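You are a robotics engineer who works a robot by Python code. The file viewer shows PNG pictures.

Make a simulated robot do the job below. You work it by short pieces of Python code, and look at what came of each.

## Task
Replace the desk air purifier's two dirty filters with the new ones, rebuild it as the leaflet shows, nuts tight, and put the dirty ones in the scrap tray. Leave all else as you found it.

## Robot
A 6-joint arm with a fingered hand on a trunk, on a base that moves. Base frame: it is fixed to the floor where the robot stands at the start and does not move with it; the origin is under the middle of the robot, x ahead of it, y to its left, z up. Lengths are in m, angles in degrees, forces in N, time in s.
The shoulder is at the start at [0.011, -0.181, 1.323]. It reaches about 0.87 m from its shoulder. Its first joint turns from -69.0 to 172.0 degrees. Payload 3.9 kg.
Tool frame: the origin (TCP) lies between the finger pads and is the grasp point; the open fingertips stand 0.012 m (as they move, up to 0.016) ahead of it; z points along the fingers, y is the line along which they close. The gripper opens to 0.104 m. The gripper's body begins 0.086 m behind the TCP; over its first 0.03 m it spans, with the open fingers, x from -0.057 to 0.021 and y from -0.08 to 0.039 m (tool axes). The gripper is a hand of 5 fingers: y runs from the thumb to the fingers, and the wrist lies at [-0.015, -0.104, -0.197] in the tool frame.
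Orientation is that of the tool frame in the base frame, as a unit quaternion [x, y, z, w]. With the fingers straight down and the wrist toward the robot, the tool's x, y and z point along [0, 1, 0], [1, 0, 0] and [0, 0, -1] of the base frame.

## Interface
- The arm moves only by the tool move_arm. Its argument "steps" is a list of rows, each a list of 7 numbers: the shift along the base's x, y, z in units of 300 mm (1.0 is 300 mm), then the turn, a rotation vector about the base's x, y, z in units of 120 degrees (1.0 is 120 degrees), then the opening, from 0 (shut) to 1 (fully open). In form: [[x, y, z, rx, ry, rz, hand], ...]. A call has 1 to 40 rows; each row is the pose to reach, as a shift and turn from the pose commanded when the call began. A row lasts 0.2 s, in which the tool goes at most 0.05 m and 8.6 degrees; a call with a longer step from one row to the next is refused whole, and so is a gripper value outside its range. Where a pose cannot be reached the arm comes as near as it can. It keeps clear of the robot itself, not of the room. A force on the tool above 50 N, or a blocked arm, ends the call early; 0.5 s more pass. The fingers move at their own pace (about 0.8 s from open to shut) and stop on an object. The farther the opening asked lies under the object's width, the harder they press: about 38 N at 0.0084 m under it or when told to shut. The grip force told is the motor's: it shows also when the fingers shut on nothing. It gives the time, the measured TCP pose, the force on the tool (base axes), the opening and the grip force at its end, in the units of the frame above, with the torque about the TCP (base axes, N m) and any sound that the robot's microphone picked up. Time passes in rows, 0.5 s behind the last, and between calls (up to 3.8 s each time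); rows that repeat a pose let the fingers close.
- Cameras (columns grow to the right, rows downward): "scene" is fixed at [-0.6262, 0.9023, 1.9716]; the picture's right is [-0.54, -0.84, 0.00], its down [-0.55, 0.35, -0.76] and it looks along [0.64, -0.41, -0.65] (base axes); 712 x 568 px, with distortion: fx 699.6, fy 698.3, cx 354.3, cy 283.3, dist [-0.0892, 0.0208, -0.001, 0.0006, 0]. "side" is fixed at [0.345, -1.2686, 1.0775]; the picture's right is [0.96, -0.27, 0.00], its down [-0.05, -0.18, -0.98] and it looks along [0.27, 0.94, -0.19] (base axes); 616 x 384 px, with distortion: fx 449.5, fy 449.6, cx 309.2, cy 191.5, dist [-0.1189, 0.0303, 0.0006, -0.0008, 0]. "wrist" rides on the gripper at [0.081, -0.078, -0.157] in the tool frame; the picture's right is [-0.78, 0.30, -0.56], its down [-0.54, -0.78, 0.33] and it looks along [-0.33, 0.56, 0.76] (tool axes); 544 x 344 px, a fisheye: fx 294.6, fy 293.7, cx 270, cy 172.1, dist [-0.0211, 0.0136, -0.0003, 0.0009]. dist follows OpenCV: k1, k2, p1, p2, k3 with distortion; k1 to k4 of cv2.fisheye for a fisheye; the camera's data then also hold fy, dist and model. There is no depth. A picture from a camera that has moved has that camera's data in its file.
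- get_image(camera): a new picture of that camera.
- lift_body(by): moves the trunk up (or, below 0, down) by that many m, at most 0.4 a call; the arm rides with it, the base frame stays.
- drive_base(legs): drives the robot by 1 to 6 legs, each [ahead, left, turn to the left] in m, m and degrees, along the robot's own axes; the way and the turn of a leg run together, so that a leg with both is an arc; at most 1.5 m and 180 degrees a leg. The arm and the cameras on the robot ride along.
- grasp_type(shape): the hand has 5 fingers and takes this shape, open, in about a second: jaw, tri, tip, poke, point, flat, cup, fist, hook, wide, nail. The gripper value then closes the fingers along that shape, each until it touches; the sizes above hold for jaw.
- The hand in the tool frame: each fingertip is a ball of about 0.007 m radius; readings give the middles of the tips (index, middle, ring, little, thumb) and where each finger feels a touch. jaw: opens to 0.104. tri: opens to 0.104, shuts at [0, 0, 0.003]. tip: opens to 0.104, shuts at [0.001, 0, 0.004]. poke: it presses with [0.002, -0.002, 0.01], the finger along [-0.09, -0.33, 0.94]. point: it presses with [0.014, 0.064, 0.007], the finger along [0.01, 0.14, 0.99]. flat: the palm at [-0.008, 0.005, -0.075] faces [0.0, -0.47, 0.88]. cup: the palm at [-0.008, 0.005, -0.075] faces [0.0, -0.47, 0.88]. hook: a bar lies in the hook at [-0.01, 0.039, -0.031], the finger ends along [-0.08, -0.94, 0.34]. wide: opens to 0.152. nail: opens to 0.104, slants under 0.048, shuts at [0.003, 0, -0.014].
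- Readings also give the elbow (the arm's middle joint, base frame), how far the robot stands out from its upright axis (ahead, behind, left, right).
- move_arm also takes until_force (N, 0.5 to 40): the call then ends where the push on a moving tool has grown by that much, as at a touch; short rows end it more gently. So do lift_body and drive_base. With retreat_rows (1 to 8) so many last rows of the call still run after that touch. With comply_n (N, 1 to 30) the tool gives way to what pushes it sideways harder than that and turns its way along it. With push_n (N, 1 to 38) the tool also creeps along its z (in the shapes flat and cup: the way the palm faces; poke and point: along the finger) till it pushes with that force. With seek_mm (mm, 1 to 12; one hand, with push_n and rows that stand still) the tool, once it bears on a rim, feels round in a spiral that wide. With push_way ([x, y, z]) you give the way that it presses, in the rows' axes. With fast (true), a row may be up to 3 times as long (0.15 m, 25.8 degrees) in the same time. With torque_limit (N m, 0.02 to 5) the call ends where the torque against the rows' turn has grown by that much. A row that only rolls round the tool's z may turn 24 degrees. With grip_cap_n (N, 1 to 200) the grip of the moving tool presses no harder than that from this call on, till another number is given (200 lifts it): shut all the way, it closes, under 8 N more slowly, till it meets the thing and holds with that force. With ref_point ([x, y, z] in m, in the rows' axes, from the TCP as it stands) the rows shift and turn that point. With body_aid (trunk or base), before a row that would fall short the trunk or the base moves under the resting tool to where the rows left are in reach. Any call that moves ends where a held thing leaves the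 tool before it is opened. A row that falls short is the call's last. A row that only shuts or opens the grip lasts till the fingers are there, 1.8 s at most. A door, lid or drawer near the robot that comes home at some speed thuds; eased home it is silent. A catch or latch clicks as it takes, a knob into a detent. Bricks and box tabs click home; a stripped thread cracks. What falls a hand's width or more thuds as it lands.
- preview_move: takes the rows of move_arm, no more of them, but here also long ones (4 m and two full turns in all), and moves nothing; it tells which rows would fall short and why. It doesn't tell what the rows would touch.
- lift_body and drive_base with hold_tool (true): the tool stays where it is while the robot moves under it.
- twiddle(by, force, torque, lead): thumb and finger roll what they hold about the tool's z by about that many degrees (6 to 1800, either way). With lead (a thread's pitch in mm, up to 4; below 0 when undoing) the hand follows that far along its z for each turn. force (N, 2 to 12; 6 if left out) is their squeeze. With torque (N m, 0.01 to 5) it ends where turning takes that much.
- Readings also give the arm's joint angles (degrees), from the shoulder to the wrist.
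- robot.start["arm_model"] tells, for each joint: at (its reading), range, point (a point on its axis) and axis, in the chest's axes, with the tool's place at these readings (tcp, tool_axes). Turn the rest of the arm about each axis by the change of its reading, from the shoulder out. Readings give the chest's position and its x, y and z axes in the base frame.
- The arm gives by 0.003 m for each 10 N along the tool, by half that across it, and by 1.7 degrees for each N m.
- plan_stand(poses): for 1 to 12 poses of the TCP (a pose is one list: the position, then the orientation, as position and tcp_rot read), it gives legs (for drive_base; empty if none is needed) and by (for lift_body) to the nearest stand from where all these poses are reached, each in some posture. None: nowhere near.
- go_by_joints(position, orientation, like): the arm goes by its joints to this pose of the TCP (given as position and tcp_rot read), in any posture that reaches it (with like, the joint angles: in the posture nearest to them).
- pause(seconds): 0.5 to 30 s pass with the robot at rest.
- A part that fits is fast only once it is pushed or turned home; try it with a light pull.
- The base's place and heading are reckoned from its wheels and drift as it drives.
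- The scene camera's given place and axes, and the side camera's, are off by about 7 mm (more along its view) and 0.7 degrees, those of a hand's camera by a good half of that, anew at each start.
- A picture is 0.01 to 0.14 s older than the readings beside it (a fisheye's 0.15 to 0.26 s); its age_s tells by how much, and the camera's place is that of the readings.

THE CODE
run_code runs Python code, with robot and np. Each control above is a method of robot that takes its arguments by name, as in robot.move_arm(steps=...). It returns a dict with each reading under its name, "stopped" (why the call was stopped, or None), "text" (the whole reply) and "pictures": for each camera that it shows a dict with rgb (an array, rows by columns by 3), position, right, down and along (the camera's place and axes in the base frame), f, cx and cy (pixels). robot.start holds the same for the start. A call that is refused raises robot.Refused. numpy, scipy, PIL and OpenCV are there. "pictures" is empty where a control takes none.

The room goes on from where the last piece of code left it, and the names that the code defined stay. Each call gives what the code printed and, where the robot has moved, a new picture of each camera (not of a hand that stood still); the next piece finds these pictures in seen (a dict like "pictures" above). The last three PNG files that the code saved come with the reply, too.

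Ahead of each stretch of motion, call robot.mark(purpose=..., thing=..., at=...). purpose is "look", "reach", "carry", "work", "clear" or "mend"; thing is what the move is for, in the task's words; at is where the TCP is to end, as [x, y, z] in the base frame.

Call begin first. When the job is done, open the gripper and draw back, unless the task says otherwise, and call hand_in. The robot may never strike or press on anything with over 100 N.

Request:
begin()

```text
The code runs in /workdir/runs/start0.
t: 0.0
position: [0.539, -0.4596, 1.0648]
tcp_rot: [0.707, 0.707, 0.0, -0.002]
contact_force: [-0.5, -0.3, -0.3]
wrist_torque: [-0.02, 0.0, 0.02]
gripper_width: 0.1034
gripper_force: 0.1
shape: jaw
fingertips: [[0.0054, 0.0584, 0.0026], [-0.0109, 0.0588, 0.0045], [-0.0278, 0.0591, 0.0003], [-0.0429, 0.0567, -0.0193], [-0.0003, -0.059, 0.0013]]
joint angles: [-44.3, 129.7, 0.0, 96.7, 79.3, -6.8, 50.8]
elbow: [0.1801, -0.4357, 1.4549]
trunk travel left (down, up): [-0.425, 0.032]
robot x, y, heading: [-0.0009, -0.0024, -0.0]
stands out: [0.615, 0.284, 0.284, 0.523]
chest position: [-0.0286, -0.0043, 1.3225]
chest axes: [[1.0, 0.0, -0.0045], [0.0, 1.0, 0.0038], [0.0045, -0.0038, 1.0]]
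at 0 s; pictures: scene, wrist, side
```

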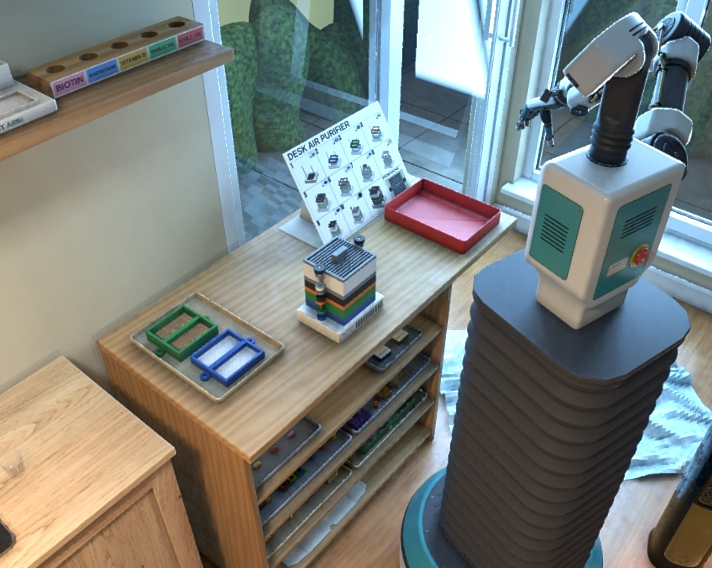

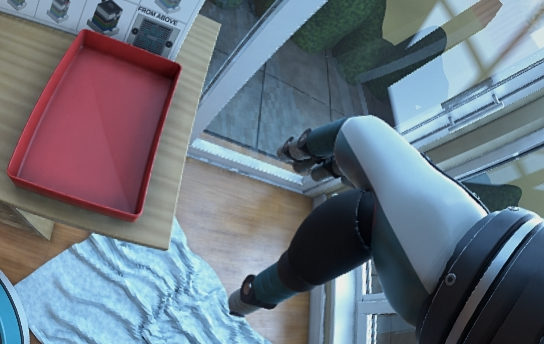

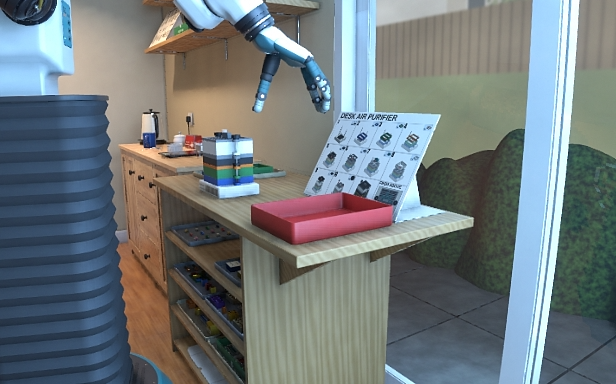

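```python
import numpy as np, cv2, os
from PIL import Image
print(os.getcwd())
S=robot.start
print(S.keys())
for k,v in S['pictures'].items():
    print(k,{a:(b if a!='rgb' else b.shape) for a,b in v.items()})
print(S['arm_model'])
def crop(img,box,scale,name):
    im=Image.fromarray(img).crop(box); im=im.resize((int(im.width*scale),int(im.height*scale)),Image.LANCZOS); im.save(name)
P=S['pictures']
crop(P['scene']['rgb'],(270,90,430,260),6,'a.png')
crop(P['scene']['rgb'],(280,225,400,350),8,'b.png')
crop(P['side']['rgb'],(180,100,460,250),4,'c.png')
```

```text
/workdir/runs/start0
dict_keys(['stopped', 'text', 't', 'position', 'tcp_rot', 'contact_force', 'wrist_torque', 'gripper_width', 'gripper_force', 'shape', 'fingertips', 'joint angles', 'elbow', 'trunk travel left (down, up)', 'robot x, y, heading', 'stands out', 'chest position', 'chest axes', 'pictures', 'arm_model'])
scene {'position': array([-0.6262,  0.9023,  1.9716]), 'right': array([-0.5447, -0.8386,  0.    ]), 'down': array([-0.5453,  0.3542, -0.7598]), 'along': array([ 0.6371, -0.4139, -0.6502]), 'f': 699.6, 'cx': 354.3, 'cy': 283.3, 'fy': 698.3, 'dist': array([-0.0892,  0.0208, -0.001 ,  0.0006,  0.    ]), 'model': 'radial', 'age_s': 0.029, 'rgb': (568, 712, 3)}
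wrist {'position': array([ 0.462 , -0.3783,  1.2227]), 'right': array([ 0.2962, -0.7782,  0.5538]), 'down': array([-0.778 , -0.5329, -0.3327]), 'along': array([ 0.554 , -0.3323, -0.7633]), 'f': 294.6, 'cx': 270.0, 'cy': 172.1, 'fy': 293.7, 'dist': array([-0.0211,  0.0136, -0.0003,  0.0009]), 'model': 'fisheye', 'age_s': 0.178, 'rgb': (344, 544, 3)}
side {'position': array([ 0.345 , -1.2686,  1.0775]), 'right': array([ 0.9615, -0.2749,  0.    ]), 'down': array([-0.0528, -0.1846, -0.9814]), 'along': array([ 0.2698,  0.9436, -0.192 ]), 'f': 449.5, 'cx': 309.2, 'cy': 191.5, 'fy': 449.6, 'dist': array([-0.1189,  0.0303,  0.0006, -0.0008,  0.    ]), 'model': 'radial', 'age_s': 0.048, 'rgb': (384, 616, 3)}
{'at': [-44.25, 129.75, 0.0, 96.71, 79.27, -6.76, 50.76], 'range': [[-66.0, 170.0], [-23.0, 147.0], [0.0, 0.0], [2.0, 144.0], [-164.0, 164.0], [-115.0, 115.0], [-172.0, 172.0]], 'point': [[0.0387, -0.1066, 0.0015], [0.0386, -0.1763, 0.0018], [0.0829, -0.2524, 0.0476], [0.2076, -0.4302, 0.1336], [0.2873, -0.4445, 0.0725], [0.4614, -0.4655, -0.0521], [0.4947, -0.4657, -0.0959]], 'axis': [[0.0, -1.0, 0.0038], [-0.717, 0.0027, 0.6971], [0.0, 0.0, 0.0], [0.536, 0.6415, 0.5488], [0.66, 0.087, -0.7462], [0.6171, -0.6294, 0.4724], [0.605, -0.0044, -0.7962]], 'slides': [False, False, False, False, False, False, False], 'tcp': [0.5666, -0.4516, -0.249], 'tool_axes': [[-0.0006, 1.0, -0.006], [1.0, 0.0006, 0.004], [0.004, -0.006, -1.0]]}
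at 0 s; pictures: a.png, b.png, c.png
```

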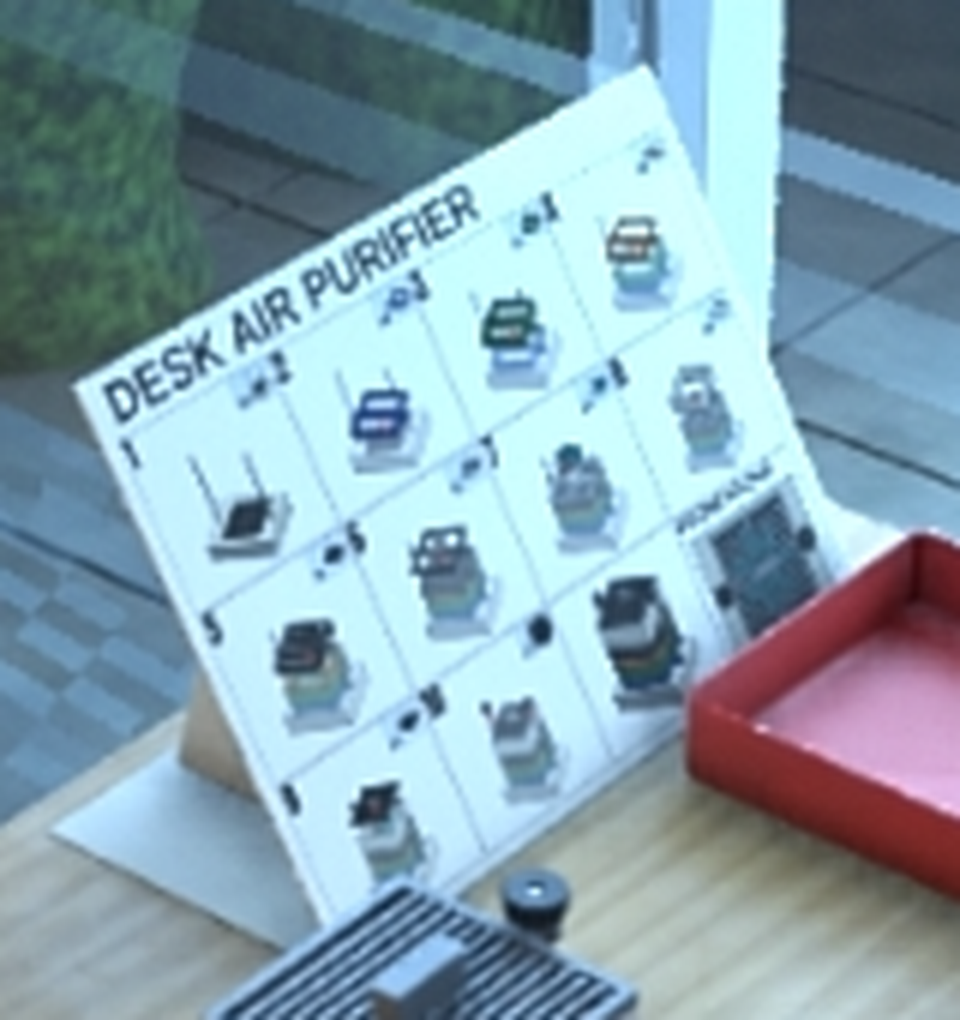

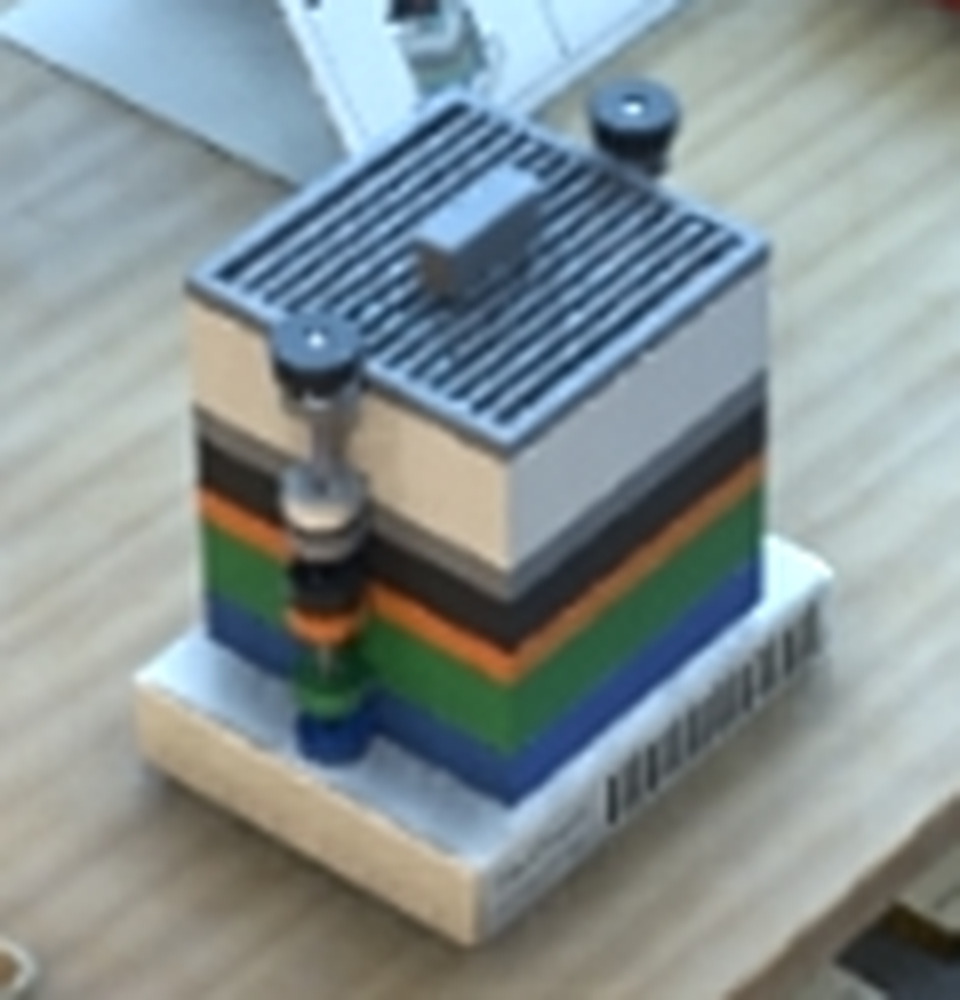

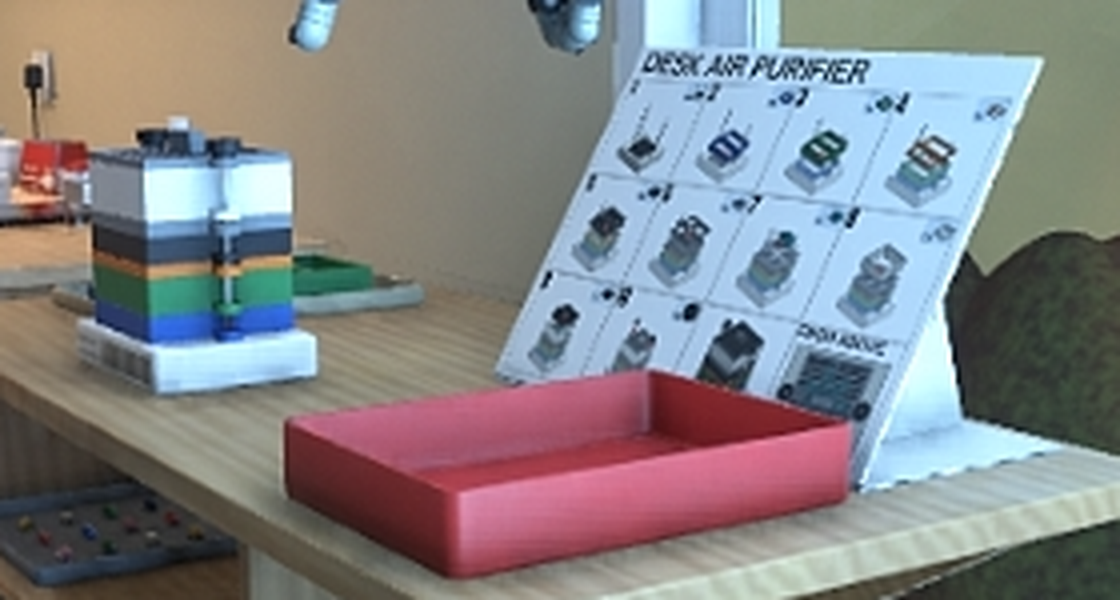

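```python
from scipy.spatial.transform import Rotation as Rot
from scipy.optimize import least_squares
def camK(c): return np.array([[c['f'],0,c['cx']],[0,c['fy'],c['cy']],[0,0,1.]])
def camR(c):
    M=np.array([c['right'],c['down'],c['along']],float)
    u,s,vt=np.linalg.svd(M); return u@vt
def proj(c,p):
    p=np.atleast_2d(np.array(p,float)); q=(p-c['position'])@camR(c).T
    if c['model']=='fisheye':
        r=np.hypot(q[:,0],q[:,1]); th=np.arctan2(r,q[:,2]); k=c['dist']
        td=th*(1+k[0]*th**2+k[1]*th**4+k[2]*th**6+k[3]*th**8)
        s=td/np.maximum(r,1e-12)
        return np.c_[c['f']*q[:,0]*s+c['cx'],c['fy']*q[:,1]*s+c['cy']]
    o,_=cv2.projectPoints(q.reshape(-1,1,3),np.zeros(3),np.zeros(3),camK(c),np.array(c['dist'],float))
    return o.reshape(-1,2)
def ray(c,uv):
    uv=np.array(uv,float).reshape(-1,1,2)
    if c['model']=='fisheye':
        x=(uv[:,0,0]-c['cx'])/c['f']; y=(uv[:,0,1]-c['cy'])/c['fy']; td=np.hypot(x,y); th=td.copy(); k=c['dist']
        for i in range(15): th=td/(1+k[0]*th**2+k[1]*th**4+k[2]*th**6+k[3]*th**8)
        s=np.sin(th)/np.maximum(td,1e-12)
        d=np.c_[x*s,y*s,np.cos(th)]
    else:
        n=cv2.undistortPoints(uv,camK(c),np.array(c['dist'],float)).reshape(-1,2)
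        d=np.c_[n,np.ones(len(n))]
    d=d@camR(c); return d/np.linalg.norm(d,axis=1,keepdims=True)
def onz(c,uv,z):
    d=ray(c,uv); t=(z-c['position'][2])/d[:,2]; return c['position']+d*t[:,None]
def tri(obs):
    A=np.zeros((3,3)); b=np.zeros(3)
    for c,uv in obs:
        d=ray(c,uv)[0]; M=np.eye(3)-np.outer(d,d); A+=M; b+=M@c['position']
    p=np.linalg.solve(A,b)
    return p,[np.round(proj(c,p)[0]-np.array(uv),1) for c,uv in obs]
from PIL import ImageDraw
def gcrop(img,box,scale,name,step=10,pts=None):
    im=Image.fromarray(img).crop(box); im=im.resize((int(im.width*scale),int(im.height*scale)),Image.BICUBIC)
    d=ImageDraw.Draw(im)
    x0,y0=box[:2]
    for x in range((x0//step+1)*step,box[2],step):
        X=(x-x0+.5)*scale; d.line([(X,0),(X,8)],fill=(255,255,0)); d.text((X+2,8),str(x),fill=(255,255,0))
    for y in range((y0//step+1)*step,box[3],step):
        Y=(y-y0+.5)*scale; d.line([(0,Y),(8,Y)],fill=(255,255,0)); d.text((10,Y-5),str(y),fill=(255,255,0))
    if pts is not None:
        for p in pts:
            X=(p[0]-x0+.5)*scale;Y=(p[1]-y0+.5)*scale
            d.line([(X-4,Y),(X+4,Y)],fill=(255,0,255)); d.line([(X,Y-4),(X,Y+4)],fill=(255,0,255))
    im.save(name)
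np.set_printoptions(precision=4,suppress=True,linewidth=150)
gcrop(P['scene']['rgb'],(120,280,300,410),6,'a.png')
gcrop(P['side']['rgb'],(190,120,270,205),12,'b.png')
gcrop(P['wrist']['rgb'],(0,0,230,100),5,'c.png')
```

```text
at 0 s; pictures: a.png, b.png, c.png
```

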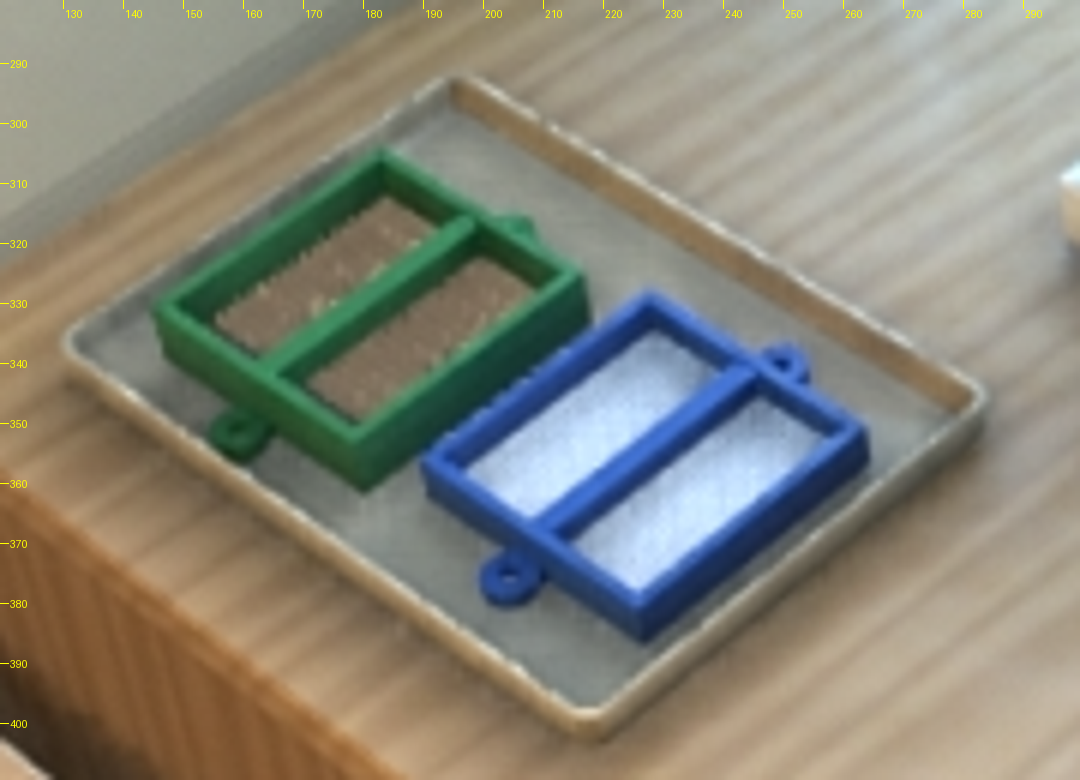

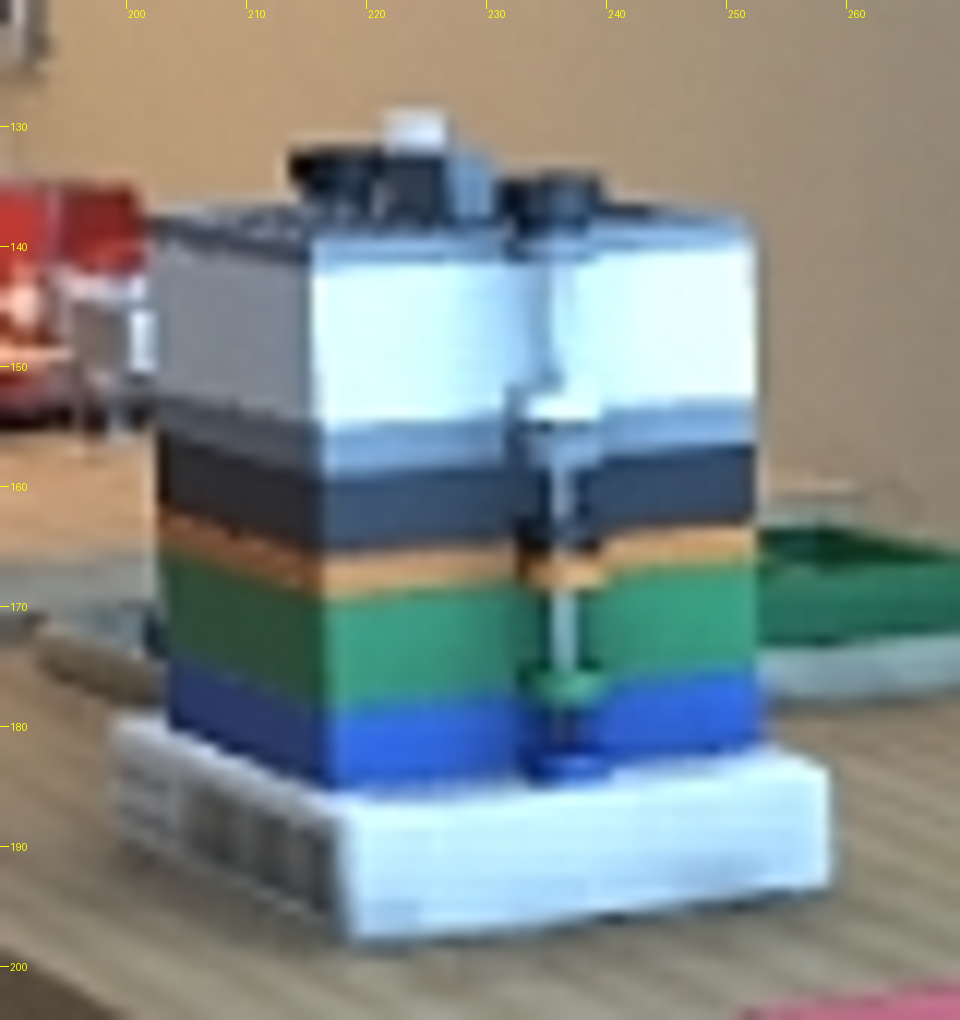

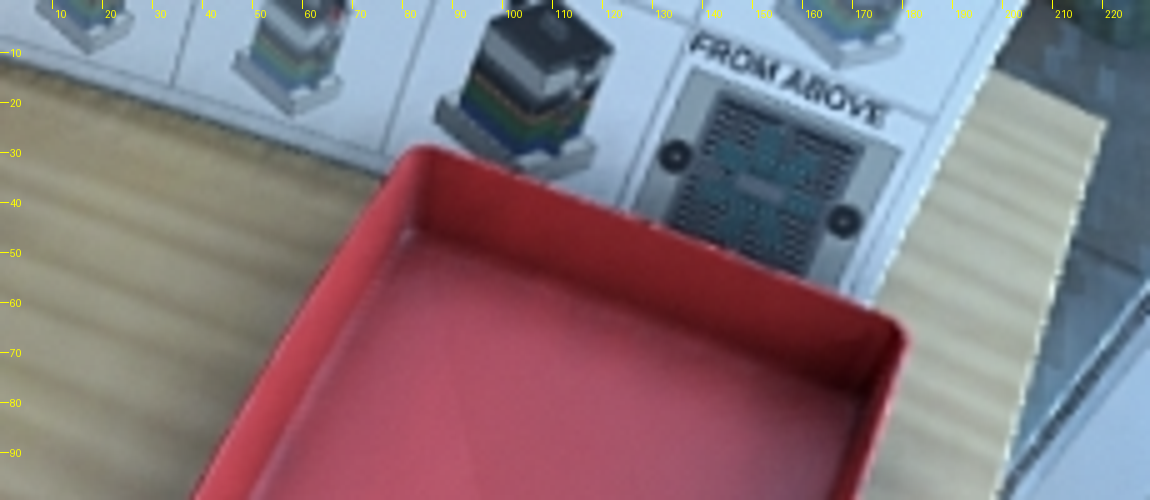

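```python
sc=P['scene']; sd=P['side']; wr=P['wrist']
for n,a,b in [('nutL',(319.0,267.1),(217.5,131.7)),('nutR',(358.6,237.6),(235.3,134)),
 ('top--',(375.8,254.9),(215.5,138.7)),('top+-',(337,235.5),(252.3,137.5)),('top-+',(343.3,279.5),(202,137.5)),
 ('base--',(383.9,295.8),(218.3,187)),('base-+',(338.9,333),(199,179.5)),('basebot-+',(338.9,342.6),(199,188.5))]:
    print(n,tri([(sc,a),(sd,b)]))
gcrop(sc['rgb'],(370,165,530,275),6,'a.png')
gcrop(sd['rgb'],(240,180,480,275),4.5,'b.png')
gcrop(wr['rgb'],(0,0,240,260),4,'c.png')
```

```text
nutL (array([0.458 , 0.2989, 0.9758]), [array([-2. , -5.1]), array([-2.4,  2.7])])
nutR (array([0.5031, 0.1614, 0.9753]), [array([-1.7, -4.9]), array([-2.5,  3. ])])
top-- (array([0.4395, 0.1557, 0.9625]), [array([-2.1, -5.1]), array([-2.8,  3.1])])
top+- (array([0.5598, 0.1877, 0.9593]), [array([-1.9, -5.6]), array([-2.8,  3.4])])
top-+ (array([0.4042, 0.2678, 0.9609]), [array([-2. , -4.5]), array([-2.3,  2.4])])
base-- (array([0.441 , 0.1269, 0.8162]), [array([-2.1, -4. ]), array([-2.7,  2.5])])
base-+ (array([0.3889, 0.2924, 0.8163]), [array([-2.2, -3.9]), array([-2.3,  2.1])])
basebot-+ (array([0.3877, 0.2936, 0.7851]), [array([-2.1, -3.7]), array([-2.3,  2. ])])
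at 0 s; pictures: a.png, b.png, c.png
```

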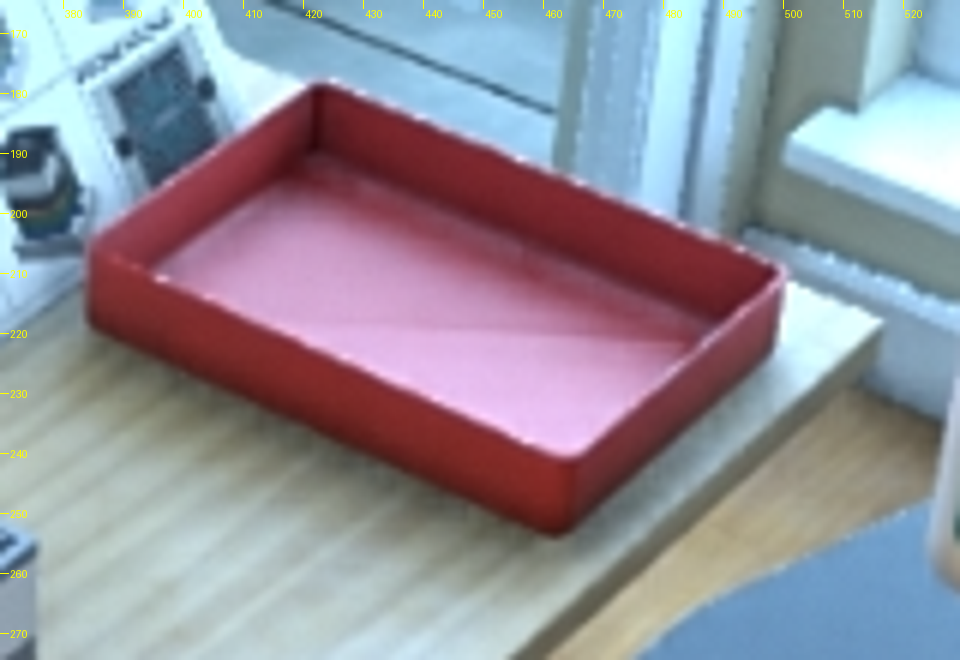

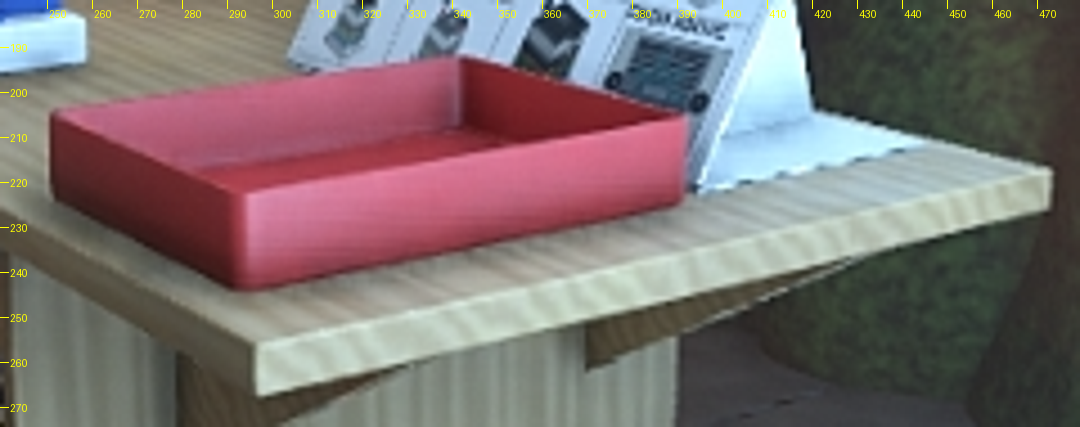

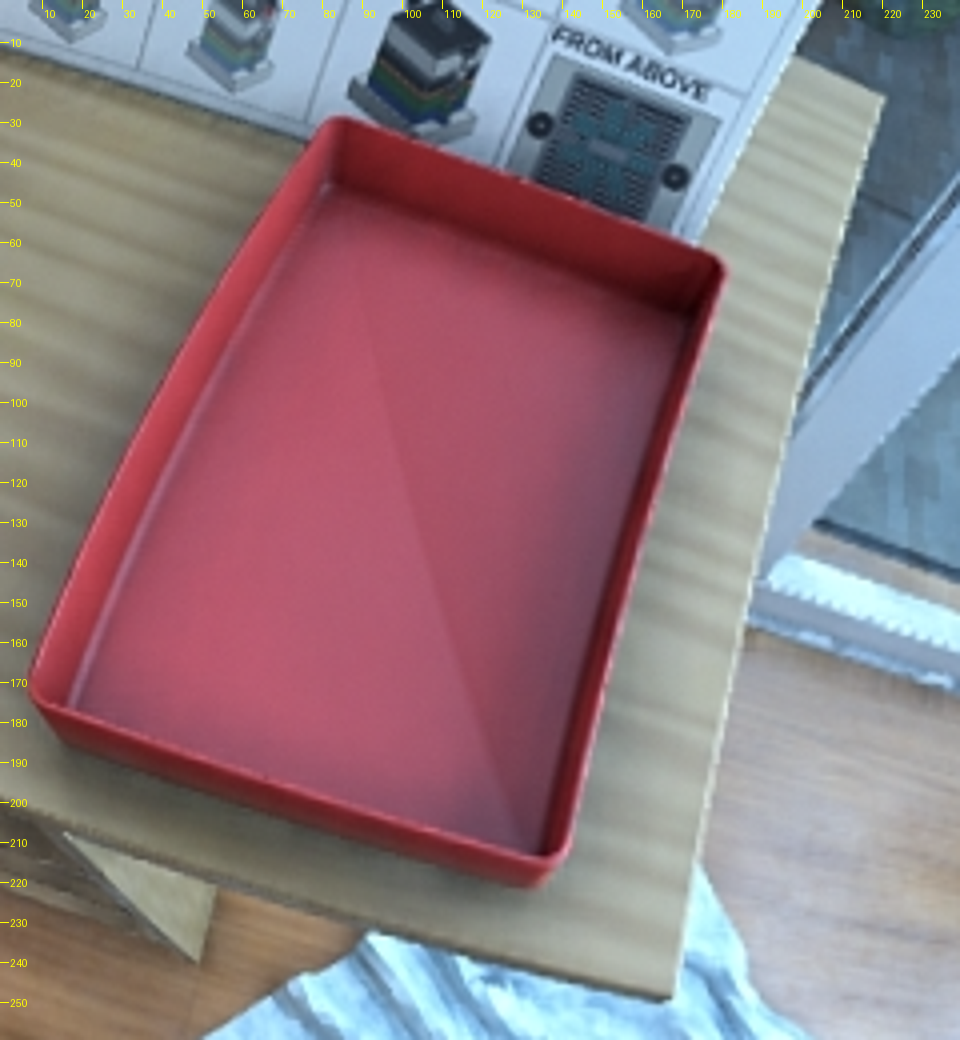

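```python
def corr(c,x):
    # x: 3 shift, 3 rotvec (base axes)
    d=dict(c); Rm=Rot.from_rotvec(x[3:6]).as_matrix()
    d['position']=c['position']+x[:3]
    for k in('right','down','along'): d[k]=Rm@c[k]
    return d
OBS={ 'nutL':{'sc':(319.0,267.1),'sd':(217.5,131.7)},'nutR':{'sc':(358.6,237.6),'sd':(235.3,134)},
 'top--':{'sc':(375.8,254.9),'sd':(215.5,138.7)},'top+-':{'sc':(337,235.5),'sd':(252.3,137.5)},'top-+':{'sc':(343.3,279.5),'sd':(202,137.5)},
 'base--':{'sc':(383.9,295.8),'sd':(218.3,187)},'base-+':{'sc':(338.9,333),'sd':(199,179.5)},'basebot-+':{'sc':(338.9,342.6),'sd':(199,188.5)},
 'tab--':{'sc':(516.5,217.7),'sd':(296.3,255.5),'wr':(167.3,249.3)},
 'tab+-':{'sd':(473,216.7),'wr':(220.5,23.5)},
 'tr++':{'sc':(384,205.5),'sd':(341.5,192.3),'wr':(82,28.5)},
 'tr+-':{'sc':(422.7,177.7),'sd':(391.5,205),'wr':(180.5,64)},
 'tr--':{'sc':(500.5,209.5),'sd':(292.5,222.5),'wr':(140,213.5)},
 'tr-+':{'sc':(464.5,240.5),'sd':(250.7,204.3),'wr':(7,173.5)},
 'lfN1':{'sc':(390,188.5),'sd':(375.3,197),'wr':(134.5,30.5)},
 'lfN2':{'sc':(403.7,179),'sd':(395,202),'wr':(168.2,43.7)},
 'lfTL':{'sc':(282,154),'sd':(341,111.5)},'lfTR':{'sc':(377.3,100.5),'sd':(440.5,114.2)},
}
cams={'sc':sc,'sd':sd,'wr':wr}; names=list(OBS)
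p0=np.array([tri([(cams[k],v) for k,v in OBS[n].items()])[0] for n in names])
def res(x):
    cs={k:corr(cams[k],x[6*i:6*i+6]) for i,k in enumerate(cams)}
    r=[]
    for i,k in enumerate(cams):
        s=0.55 if k=='wr' else 1
        r+=list(x[6*i:6*i+3]/(0.006*s))+list(x[6*i+3:6*i+6]/(np.radians(0.5)*s))
    pp=x[18:].reshape(-1,3)
    for n,p in zip(names,pp):
        for k,v in OBS[n].items(): r+=list((proj(cs[k],p)[0]-v)/0.7)
    return np.array(r)
o=least_squares(res,np.r_[np.zeros(18),p0.ravel()])
print(o.x[:18].reshape(3,6), o.cost)
for n,p in zip(names,o.x[18:].reshape(-1,3)): print(n,p)
SCX=o.x[:6];SDX=o.x[6:12]
sc1=corr(sc,SCX); sd1=corr(sd,SDX)
zt=0.79
for n,uv in [('tableFL',(251,461)),('tableBL',(97,340)),('tableFR',(516.5,217.7)),('back',(240,245)),('stand1',(279,229)),('stand2',(322,247))]:
    print(n,onz(sc1,uv,zt))
for n,uv in [('t1',(130,336)),('t2',(195,291)),('t3',(284,346)),('t4',(218,400))]: print(n,onz(sc1,uv,zt+.015))
for n,uv in [('g1',(145,331)),('g2',(183,304)),('g3',(217,325)),('g4',(179,354))]: print(n,onz(sc1,uv,zt+.03))
for n,uv in [('b1',(189.5,356)),('b2',(227.5,327.5)),('b3',(264,350.5)),('b4',(226,381))]: print(n,onz(sc1,uv,zt+.022))
```

```text
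[[ 0.0027 -0.      0.0045 -0.0025 -0.0102 -0.0078]
 [ 0.0042  0.0003 -0.0017 -0.0088  0.0018 -0.0021]
 [-0.0021 -0.0001 -0.0009 -0.0014 -0.0014  0.0028]] 8.528102026524957
nutL [0.4724 0.2799 0.9705]
nutR [0.5161 0.1412 0.9715]
top-- [0.4528 0.1347 0.9577]
top+- [0.5724 0.1682 0.9557]
top-+ [0.4189 0.248  0.9552]
base-- [0.4542 0.1057 0.8126]
base-+ [0.4037 0.2727 0.8108]
basebot-+ [0.4026 0.2739 0.7797]
tab-- [ 0.5554 -0.4589  0.7768]
tab+- [ 1.0773 -0.3027  0.7762]
tr++ [ 0.7743 -0.1207  0.8249]
tr+- [ 0.833  -0.3106  0.827 ]
tr-- [ 0.5673 -0.3938  0.826 ]
tr-+ [ 0.5075 -0.2046  0.8259]
lfN1 [ 0.8435 -0.1943  0.8216]
lfN2 [ 0.8659 -0.2629  0.8208]
lfTL [0.8695 0.1528 1.0388]
lfTR [ 0.9959 -0.2475  1.0412]
tableFL [[0.2042 0.6129 0.79  ]]
tableBL [[0.7267 0.7676 0.79  ]]
tableFR [[ 0.5447 -0.4444  0.79  ]]
back [[0.8795 0.3026 0.79  ]]
stand1 [[0.8863 0.173  0.79  ]]
stand2 [[0.742  0.1142 0.79  ]]
t1 [[0.6786 0.6967 0.805 ]]
t2 [[0.7463 0.4962 0.805 ]]
t3 [[0.4434 0.4011 0.805 ]]
t4 [[0.3771 0.6033 0.805 ]]
g1 [[0.6584 0.6627 0.82  ]]
g2 [[0.699 0.547 0.82 ]]
g3 [[0.5816 0.508  0.82  ]]
g4 [[0.5409 0.6237 0.82  ]]
b1 [[0.5294 0.6037 0.812 ]]
b2 [[0.5678 0.4877 0.812 ]]
b3 [[0.4498 0.4503 0.812 ]]
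b4 [[0.412  0.5663 0.812 ]]
at 0 s; pictures: none, as the robot has not moved
```

```python
AM=S['arm_model']
Jat=np.array(AM['at']); Jp=np.array(AM['point']); Ja=np.array(AM['axis']); Jr=np.array(AM['range'])
act=[0,1,3,4,5,6]
TA=np.array(AM['tool_axes']).T
def fk(q,pts=False):
    Rm=np.eye(3); t=np.zeros(3); out=[]
    for i in range(7):
        out.append(Rm@Jp[i]+t)
        if i==2: continue
        a=Ja[i]/np.linalg.norm(Ja[i])
        r=Rot.from_rotvec(a*np.radians(q[i]-Jat[i])).as_matrix()
        t=t+Rm@(Jp[i]-r@Jp[i]); Rm=Rm@r
    p=Rm@np.array(AM['tcp'])+t; Rt=Rm@TA
    return (p,Rt,np.array(out)) if pts else (p,Rt)
def ik(p,Rt,q0=None):
    q0=Jat.copy() if q0 is None else np.array(q0,float)
    def f(x):
        q=q0.copy(); q[act]=x; pp,RR=fk(q)
        return np.r_[(pp-p),0.2*Rot.from_matrix(RR@Rt.T).as_rotvec()]
    lo=Jr[act,0]; hi=Jr[act,1]
    o=least_squares(f,np.clip(q0[act],lo+.1,hi-.1),bounds=(lo,hi),x_scale=50,max_nfev=60)
    q=q0.copy(); q[act]=o.x
    return q,np.linalg.norm(o.fun)
R0=np.array([[0,1,0],[1,0,0],[0,0,-1.]]).T
def Rz(d): return Rot.from_euler('z',d,degrees=True).as_matrix()
YAW=17.0
def T(u,v,z): return Rz(YAW)@np.array([u,v,z])
def toT(p): return np.asarray(p)@Rz(YAW)
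poses={'pur_lo':(0.534,0.057,0.82),'pur_hi':(0.534,0.057,1.06),'nutL':(0.534,0.13,0.97),'nutR':(0.534,-0.016,0.97),
'blue':(0.635,0.36,0.80),'green':(0.77,0.37,0.81),'greenhi':(0.77,0.37,0.95),'scrap1':(0.50,-0.44,0.80),'scrap2':(0.635,-0.44,0.80),'scrap2h':(0.635,-0.44,0.9),
'S1':(0.47,-0.15,0.79),'S2':(0.63,-0.2,0.79),'S4':(0.70,0.1,0.79),'S5':(0.465,0.27,0.79),'S6':(0.465,0.44,0.79)}
def evalstand(ub,vb,h,zc,verbose=False):
    b=T(ub,vb,0); Rb=Rz(YAW+h); c=b+Rb@np.array([-0.028,0,0])+[0,0,zc]
    worst=0; out={}
    for n,(u,v,z) in poses.items():
        p=Rb.T@(T(u,v,z)-c); Rt=Rb.T@Rz(YAW)@R0
        q,e=ik(p,Rt,[0,90,0,70,60,-10,40])
        _,_,pts=fk(q,True)
        out[n]=(q,e)
        if verbose: print(n,np.round(q),round(e,3),'elbow',toT(Rb@pts[3]+c),'wrist',toT(Rb@pts[5]+c))
    return out
o=evalstand(0.08,0.22,0,1.2,True)
print(robot.plan_stand(poses=[list(T(*poses[n]))+list(Rot.from_matrix(Rz(YAW)@R0).as_quat()) for n in ['pur_lo','pur_hi','blue','green','scrap1','scrap2','S1','S5']]))
```

```text
pur_lo [  7. -15.   0. 115. -13. -84.  -6.] 0.0 elbow [0.162  0.1289 0.8886] wrist [0.4296 0.042  1.0172]
pur_hi [-22. 147.   0. 136.  28. -22. 126.] 0.028 elbow [ 0.2204 -0.1356  1.4496] wrist [0.4104 0.0069 1.245 ]
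nutL [  28.  -23.    0.  119.  -17. -112.   -8.] 0.036 elbow [0.2625 0.172  0.9479] wrist [0.4504 0.0647 1.1683]
nutR [  25.    4.    0.  127.    5. -114.    3.] 0.0 elbow [0.2552 0.0182 0.9142] wrist [ 0.4296 -0.031   1.1672]
blue [ 47. -23.   0.  41.  -0. -63.   9.] 0.118 elbow [0.3352 0.1723 1.017 ] wrist [0.6406 0.212  0.9765]
green [ 67. -23.   0.   5.  -8. -32.  20.] 0.082 elbow [0.383  0.1726 1.1102] wrist [0.6638 0.2345 0.9948]
greenhi [-43. 147.   0. 125. -34. -43. 172.] 0.373 elbow [ 0.3002 -0.1358  1.3869] wrist [0.3976 0.0038 1.131 ]
scrap1 [ 17.  59.   0.  56.  75. -56. -35.] 0.0 elbow [ 0.1695 -0.2392  1.0462] wrist [ 0.3956 -0.455   0.9972]
scrap2 [ 56.  41.   0.  19.  48. -49. -49.] 0.037 elbow [ 0.3131 -0.1758  1.0888] wrist [ 0.4999 -0.4131  0.9987]
scrap2h [ 67.  44.   0.  19.  41. -61. -46.] 0.02 elbow [ 0.3236 -0.1847  1.1385] wrist [ 0.5129 -0.4322  1.0953]
S1 [-17.  46.   0. 119.  30. -60.  23.] 0.0 elbow [ 0.0536 -0.1936  0.9721] wrist [ 0.3656 -0.165   0.9872]
S2 [ 23.  28.   0.  80.  30. -67.  -5.] 0.0 elbow [ 0.2317 -0.1137  0.9453] wrist [ 0.5256 -0.215   0.9872]
S4 [ 33. -13.   0.  69. -14. -66.   5.] 0.0 elbow [0.2906 0.1164 0.9465] wrist [0.5956 0.085  0.9872]
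S5 [  1. -23.   0. 111.   6. -83. -10.] 0.123 elbow [0.1257 0.1718 0.8972] wrist [0.4207 0.0861 0.9475]
S6 [ 13. -23.   0.  84.  25. -75. -11.] 0.219 elbow [0.1867 0.1719 0.9106] wrist [0.4976 0.1535 0.8776]
{'stopped': None, 'text': 'legs: None\nby: None', 'legs': None, 'by': None, 'pictures': {}}
at 0 s; pictures: scene, wrist, side
```

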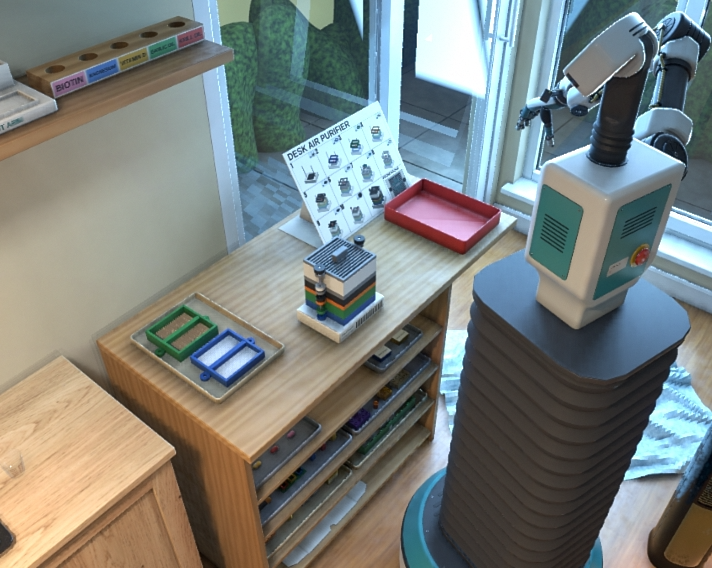

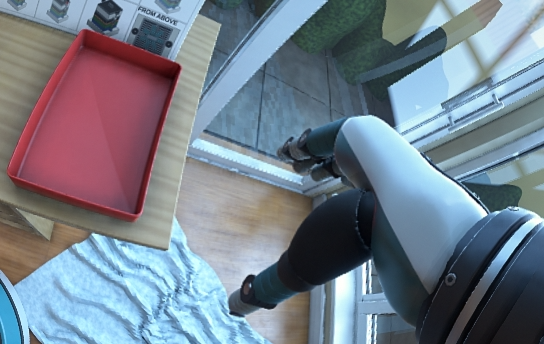

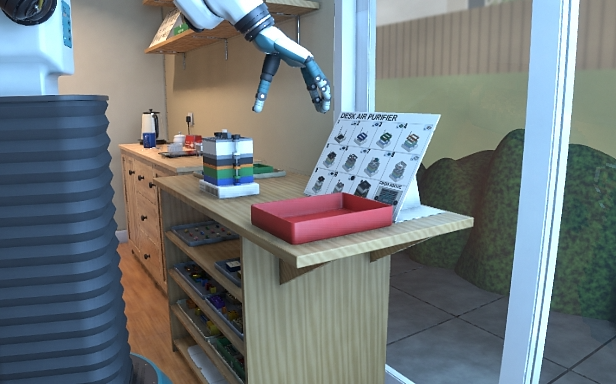

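```python
Jan=Ja/np.maximum(np.linalg.norm(Ja,axis=1,keepdims=True),1e-9)
def rodr(a,th):
    K=np.array([[0,-a[2],a[1]],[a[2],0,-a[0]],[-a[1],a[0],0]])
    return np.eye(3)+np.sin(th)[:,None,None]*K+(1-np.cos(th))[:,None,None]*(K@K)
def fkb(Q):
    N=len(Q); Rm=np.tile(np.eye(3),(N,1,1)); t=np.zeros((N,3)); PP=[];AA=[]
    for k,i in enumerate(act):
        PP.append(Rm@Jp[i]+t); AA.append(Rm@Jan[i])
        r=rodr(Jan[i],np.radians(Q[:,k]-Jat[i]))
        t=t+np.einsum('nij,nj->ni',Rm,Jp[i]-r@Jp[i]); Rm=Rm@r
    return Rm@np.array(AM['tcp'])+t,Rm@TA,np.stack(PP,1),np.stack(AA,1)
def ikb(p,Rt,Q0,it=40):
    Q=np.array(np.broadcast_to(Q0,(len(p),6)),float); lo=Jr[act,0]; hi=Jr[act,1]
    for _ in range(it):
        pp,RR,PP,AA=fkb(Q)
        e=np.c_[p-pp,0.25*Rot.from_matrix(Rt@RR.transpose(0,2,1)).as_rotvec()]
        J=np.concatenate([np.cross(AA,pp[:,None]-PP),0.25*AA],2).transpose(0,2,1)
        dq=np.linalg.solve(J.transpose(0,2,1)@J+1e-4*np.eye(6),(J.transpose(0,2,1)@e[:,:,None]))[:,:,0]
        dq=np.degrees(dq); m=np.abs(dq).max(1,keepdims=True); dq*=np.minimum(1,15/np.maximum(m,1e-9))
        Q=np.clip(Q+dq,lo,hi)
    return Q,np.linalg.norm(e,axis=1),np.linalg.svd(J,compute_uv=False)[:,-1],PP
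import itertools,time
def batch(stands,poses,Q0):
    ps=[];Rs=[]
    for ub,vb,h,zc in stands:
        b=T(ub,vb,0); Rb=Rz(YAW+h); c=b+Rb@np.array([-0.028,0,0])+[0,0,zc]
        for n,ps_ in poses.items():
            ps.append(Rb.T@(T(*ps_[:3])-c)); Rs.append(Rb.T@Rz(YAW+(ps_[3] if len(ps_)>3 else 0))@R0)
    Q,e,s,PP=ikb(np.array(ps),np.array(Rs),Q0)
    n=len(poses)
    return Q.reshape(-1,n,6),e.reshape(-1,n),s.reshape(-1,n),PP.reshape(-1,n,6,3)
stands=list(itertools.product([-0.05,0.02,0.08],[-0.1,0.0,0.1,0.2,0.3,0.4],[0,20,40,60,80],[1.05,1.15,1.25,1.33]))
t0=time.time()
for Q0 in ([-30,125,90,70,-10,50],[20,40,80,30,-60,0]):
    Q,e,s,PP=batch(stands,poses,Q0)
    ok=(e<0.002); cnt=ok.sum(1)
    idx=np.argsort(-(cnt+np.where(ok,s,1).min(1)))[:10]
    for i in idx: print(stands[i],cnt[i],[n for n,o in zip(poses,ok[i]) if not o],np.round(np.where(ok,s,1)[i].min(),3))
    print(time.time()-t0)
```

```text
(0.02, 0.1, 40, 1.33) 6 ['pur_lo', 'nutR', 'blue', 'green', 'greenhi', 'scrap2', 'S4', 'S5', 'S6'] 0.011
(0.08, 0.1, 20, 1.33) 5 ['pur_lo', 'pur_hi', 'nutL', 'blue', 'green', 'greenhi', 'S2', 'S4', 'S5', 'S6'] 0.011
(0.02, 0.4, 0, 1.15) 5 ['blue', 'green', 'greenhi', 'scrap1', 'scrap2', 'scrap2h', 'S2', 'S4', 'S5', 'S6'] 0.0
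(0.08, -0.1, 60, 1.33) 4 ['pur_lo', 'nutL', 'blue', 'green', 'greenhi', 'scrap1', 'scrap2', 'scrap2h', 'S4', 'S5', 'S6'] 0.052
(-0.05, -0.1, 60, 1.33) 4 ['pur_lo', 'nutL', 'blue', 'green', 'greenhi', 'scrap1', 'scrap2', 'scrap2h', 'S4', 'S5', 'S6'] 0.049
(0.02, -0.1, 60, 1.33) 4 ['pur_lo', 'nutL', 'blue', 'green', 'greenhi', 'scrap1', 'scrap2', 'scrap2h', 'S4', 'S5', 'S6'] 0.048
(0.02, 0.2, 60, 1.15) 4 ['pur_lo', 'pur_hi', 'nutL', 'nutR', 'scrap1', 'scrap2', 'scrap2h', 'S1', 'S2', 'S4', 'S6'] 0.045
(0.08, 0.4, 0, 1.25) 4 ['pur_lo', 'blue', 'green', 'greenhi', 'scrap1', 'scrap2', 'scrap2h', 'S2', 'S4', 'S5', 'S6'] 0.04
(-0.05, 0.1, 40, 1.05) 4 ['nutR', 'blue', 'green', 'greenhi', 'scrap1', 'scrap2', 'scrap2h', 'S1', 'S2', 'S5', 'S6'] 0.039
(0.08, 0.4, 0, 1.05) 4 ['blue', 'green', 'greenhi', 'scrap1', 'scrap2', 'scrap2h', 'S1', 'S2', 'S4', 'S5', 'S6'] 0.037
2.32047438621521
(0.08, 0.2, 20, 1.33) 10 ['green', 'scrap2', 'scrap2h', 'S5', 'S6'] 0.016
(0.02, 0.1, 40, 1.33) 10 ['nutR', 'green', 'greenhi', 'scrap2', 'S6'] 0.011
(0.08, 0.4, 0, 1.33) 9 ['green', 'scrap1', 'scrap2', 'scrap2h', 'S2', 'S6'] 0.052
(0.02, 0.1, 20, 1.33) 9 ['blue', 'green', 'greenhi', 'scrap2', 'S5', 'S6'] 0.03
(0.02, 0.0, 40, 1.33) 9 ['blue', 'green', 'greenhi', 'scrap1', 'scrap2h', 'S6'] 0.02
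(-0.05, -0.1, 40, 1.33) 9 ['blue', 'green', 'greenhi', 'S4', 'S5', 'S6'] 0.015
(0.08, 0.1, 20, 1.33) 9 ['nutL', 'blue', 'green', 'greenhi', 'S5', 'S6'] 0.011
(-0.05, 0.1, 40, 1.33) 9 ['blue', 'green', 'greenhi', 'scrap2', 'scrap2h', 'S6'] 0.004
(-0.05, -0.1, 40, 1.25) 8 ['blue', 'green', 'greenhi', 'scrap1', 'scrap2h', 'S4', 'S6'] 0.034
(-0.05, 0.0, 40, 1.25) 8 ['pur_hi', 'blue', 'green', 'greenhi', 'scrap1', 'scrap2h', 'S6'] 0.028
5.276217222213745
at 0 s; pictures: none, as the robot has not moved
```

```python
import matplotlib
matplotlib.use('Agg')
import matplotlib.pyplot as plt
def wsmap(h,dz,Q0s,us,vs,psi=0):
    # relative to base centre, table axes
    UU,VV=np.meshgrid(us,vs,indexing='ij'); Rb=Rz(h)
    p=np.c_[UU.ravel(),VV.ravel(),np.full(UU.size,dz)]@Rb-np.array([-0.028,0,0])
    Rt=np.tile(Rb.T@Rz(psi)@R0,(len(p),1,1))
    return [ikb(p,Rt,Q0,50) for Q0 in Q0s],UU.shape
us=np.arange(0.3,0.95,0.04); vs=np.arange(-0.9,0.6,0.04)
Q0s=[[-30,125,90,70,-10,50],[20,40,80,30,-60,0],[20,0,80,0,-60,0],[0,80,60,80,-50,0],[-30,125,90,-110,10,-130],[0,100,60,100,-30,0]]
fig,ax=plt.subplots(4,3,figsize=(15,10))
for i,h in enumerate([0,25,50,75]):
    for j,dz in enumerate([-0.55,-0.42,-0.28]):
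        r,sh=wsmap(h,dz,Q0s,us,vs)
        up=np.zeros(np.prod(sh)); dn=up.copy()
        for Q,e,s,PP in r:
            ok=e<0.002
            up=np.maximum(up,np.where(ok&(Q[:,1]>90),s,0)); dn=np.maximum(dn,np.where(ok&(Q[:,1]<=90),s,0))
        img=np.stack([np.clip(up/0.08,0,1),np.clip(dn/0.08,0,1),0.3*((up+dn)>0)],1).reshape(*sh,3)
        ax[i,j].imshow(img[:,::-1],origin='lower',extent=[vs[-1]+.02,vs[0]-.02,us[0]-.02,us[-1]+.02]); ax[i,j].set_title(f'h={h} dz={dz}')
plt.tight_layout(); plt.savefig('a.png',dpi=80)
```

```text
Traceback (most recent call last):
  File "code7", line 2, in <module>
    import matplotlib
ModuleNotFoundError: No module named 'matplotlib'
at 0 s; pictures: none, as the robot has not moved
```

```python
def wsmap(h,dz,Q0s,us,vs,psi=0):
    UU,VV=np.meshgrid(us,vs,indexing='ij'); Rb=Rz(h)
    p=np.c_[UU.ravel(),VV.ravel(),np.full(UU.size,dz)]@Rb-np.array([-0.028,0,0])
    Rt=np.tile(Rb.T@Rz(psi)@R0,(len(p),1,1))
    return [ikb(p,Rt,Q0,50) for Q0 in Q0s],UU.shape
us=np.arange(0.2,0.99,0.04); vs=np.arange(-0.9,0.7,0.04)
Q0s=[[-30,125,90,70,-10,50],[20,40,80,30,-60,0],[20,0,80,0,-60,0],[0,80,60,80,-50,0],[-30,125,90,-110,10,-130],[0,100,60,100,-30,0]]
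def drawmaps(hs,dzs,name,psi=0):
    W=len(vs)*9;H=len(us)*9
    big=Image.new('RGB',((W+10)*len(dzs),(H+20)*len(hs)),(60,60,60)); d=ImageDraw.Draw(big)
    for i,h in enumerate(hs):
        for j,dz in enumerate(dzs):
            r,sh=wsmap(h,dz,Q0s,us,vs,psi)
            up=np.zeros(np.prod(sh)); dn=up.copy()
            for Q,e,s,PP in r:
                ok=e<0.002
                up=np.maximum(up,np.where(ok&(Q[:,1]>90),s,0)); dn=np.maximum(dn,np.where(ok&(Q[:,1]<=90),s,0))
            img=np.stack([np.clip(up/0.08,0,1),np.clip(dn/0.08,0,1),0.4*((up+dn)>0)],1).reshape(*sh,3)
            im=Image.fromarray((img[::-1,::-1]*255).astype('uint8')).resize((W,H),Image.NEAREST)
            x0,y0=j*(W+10),i*(H+20)+15
            big.paste(im,(x0,y0)); d.text((x0,y0-13),f'h={h} dz={dz}')
            for v in np.arange(-0.8,0.7,0.2):
                X=x0+((vs[-1]-v)/0.04+.5)*9; d.line([(X,y0),(X,y0+H)],fill=(120,120,120)); d.text((X+1,y0),f'{v:.1f}')
            for u in np.arange(0.4,0.99,0.2):
                Y=y0+((us[-1]-u)/0.04+.5)*9; d.line([(x0,Y),(x0+W,Y)],fill=(120,120,120)); d.text((x0,Y),f'{u:.1f}')
    big.save(name)
drawmaps([-20,0,20,40,60],[-0.55,-0.42,-0.28],'a.png')
```

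```text
at 0 s; pictures: a.png
```

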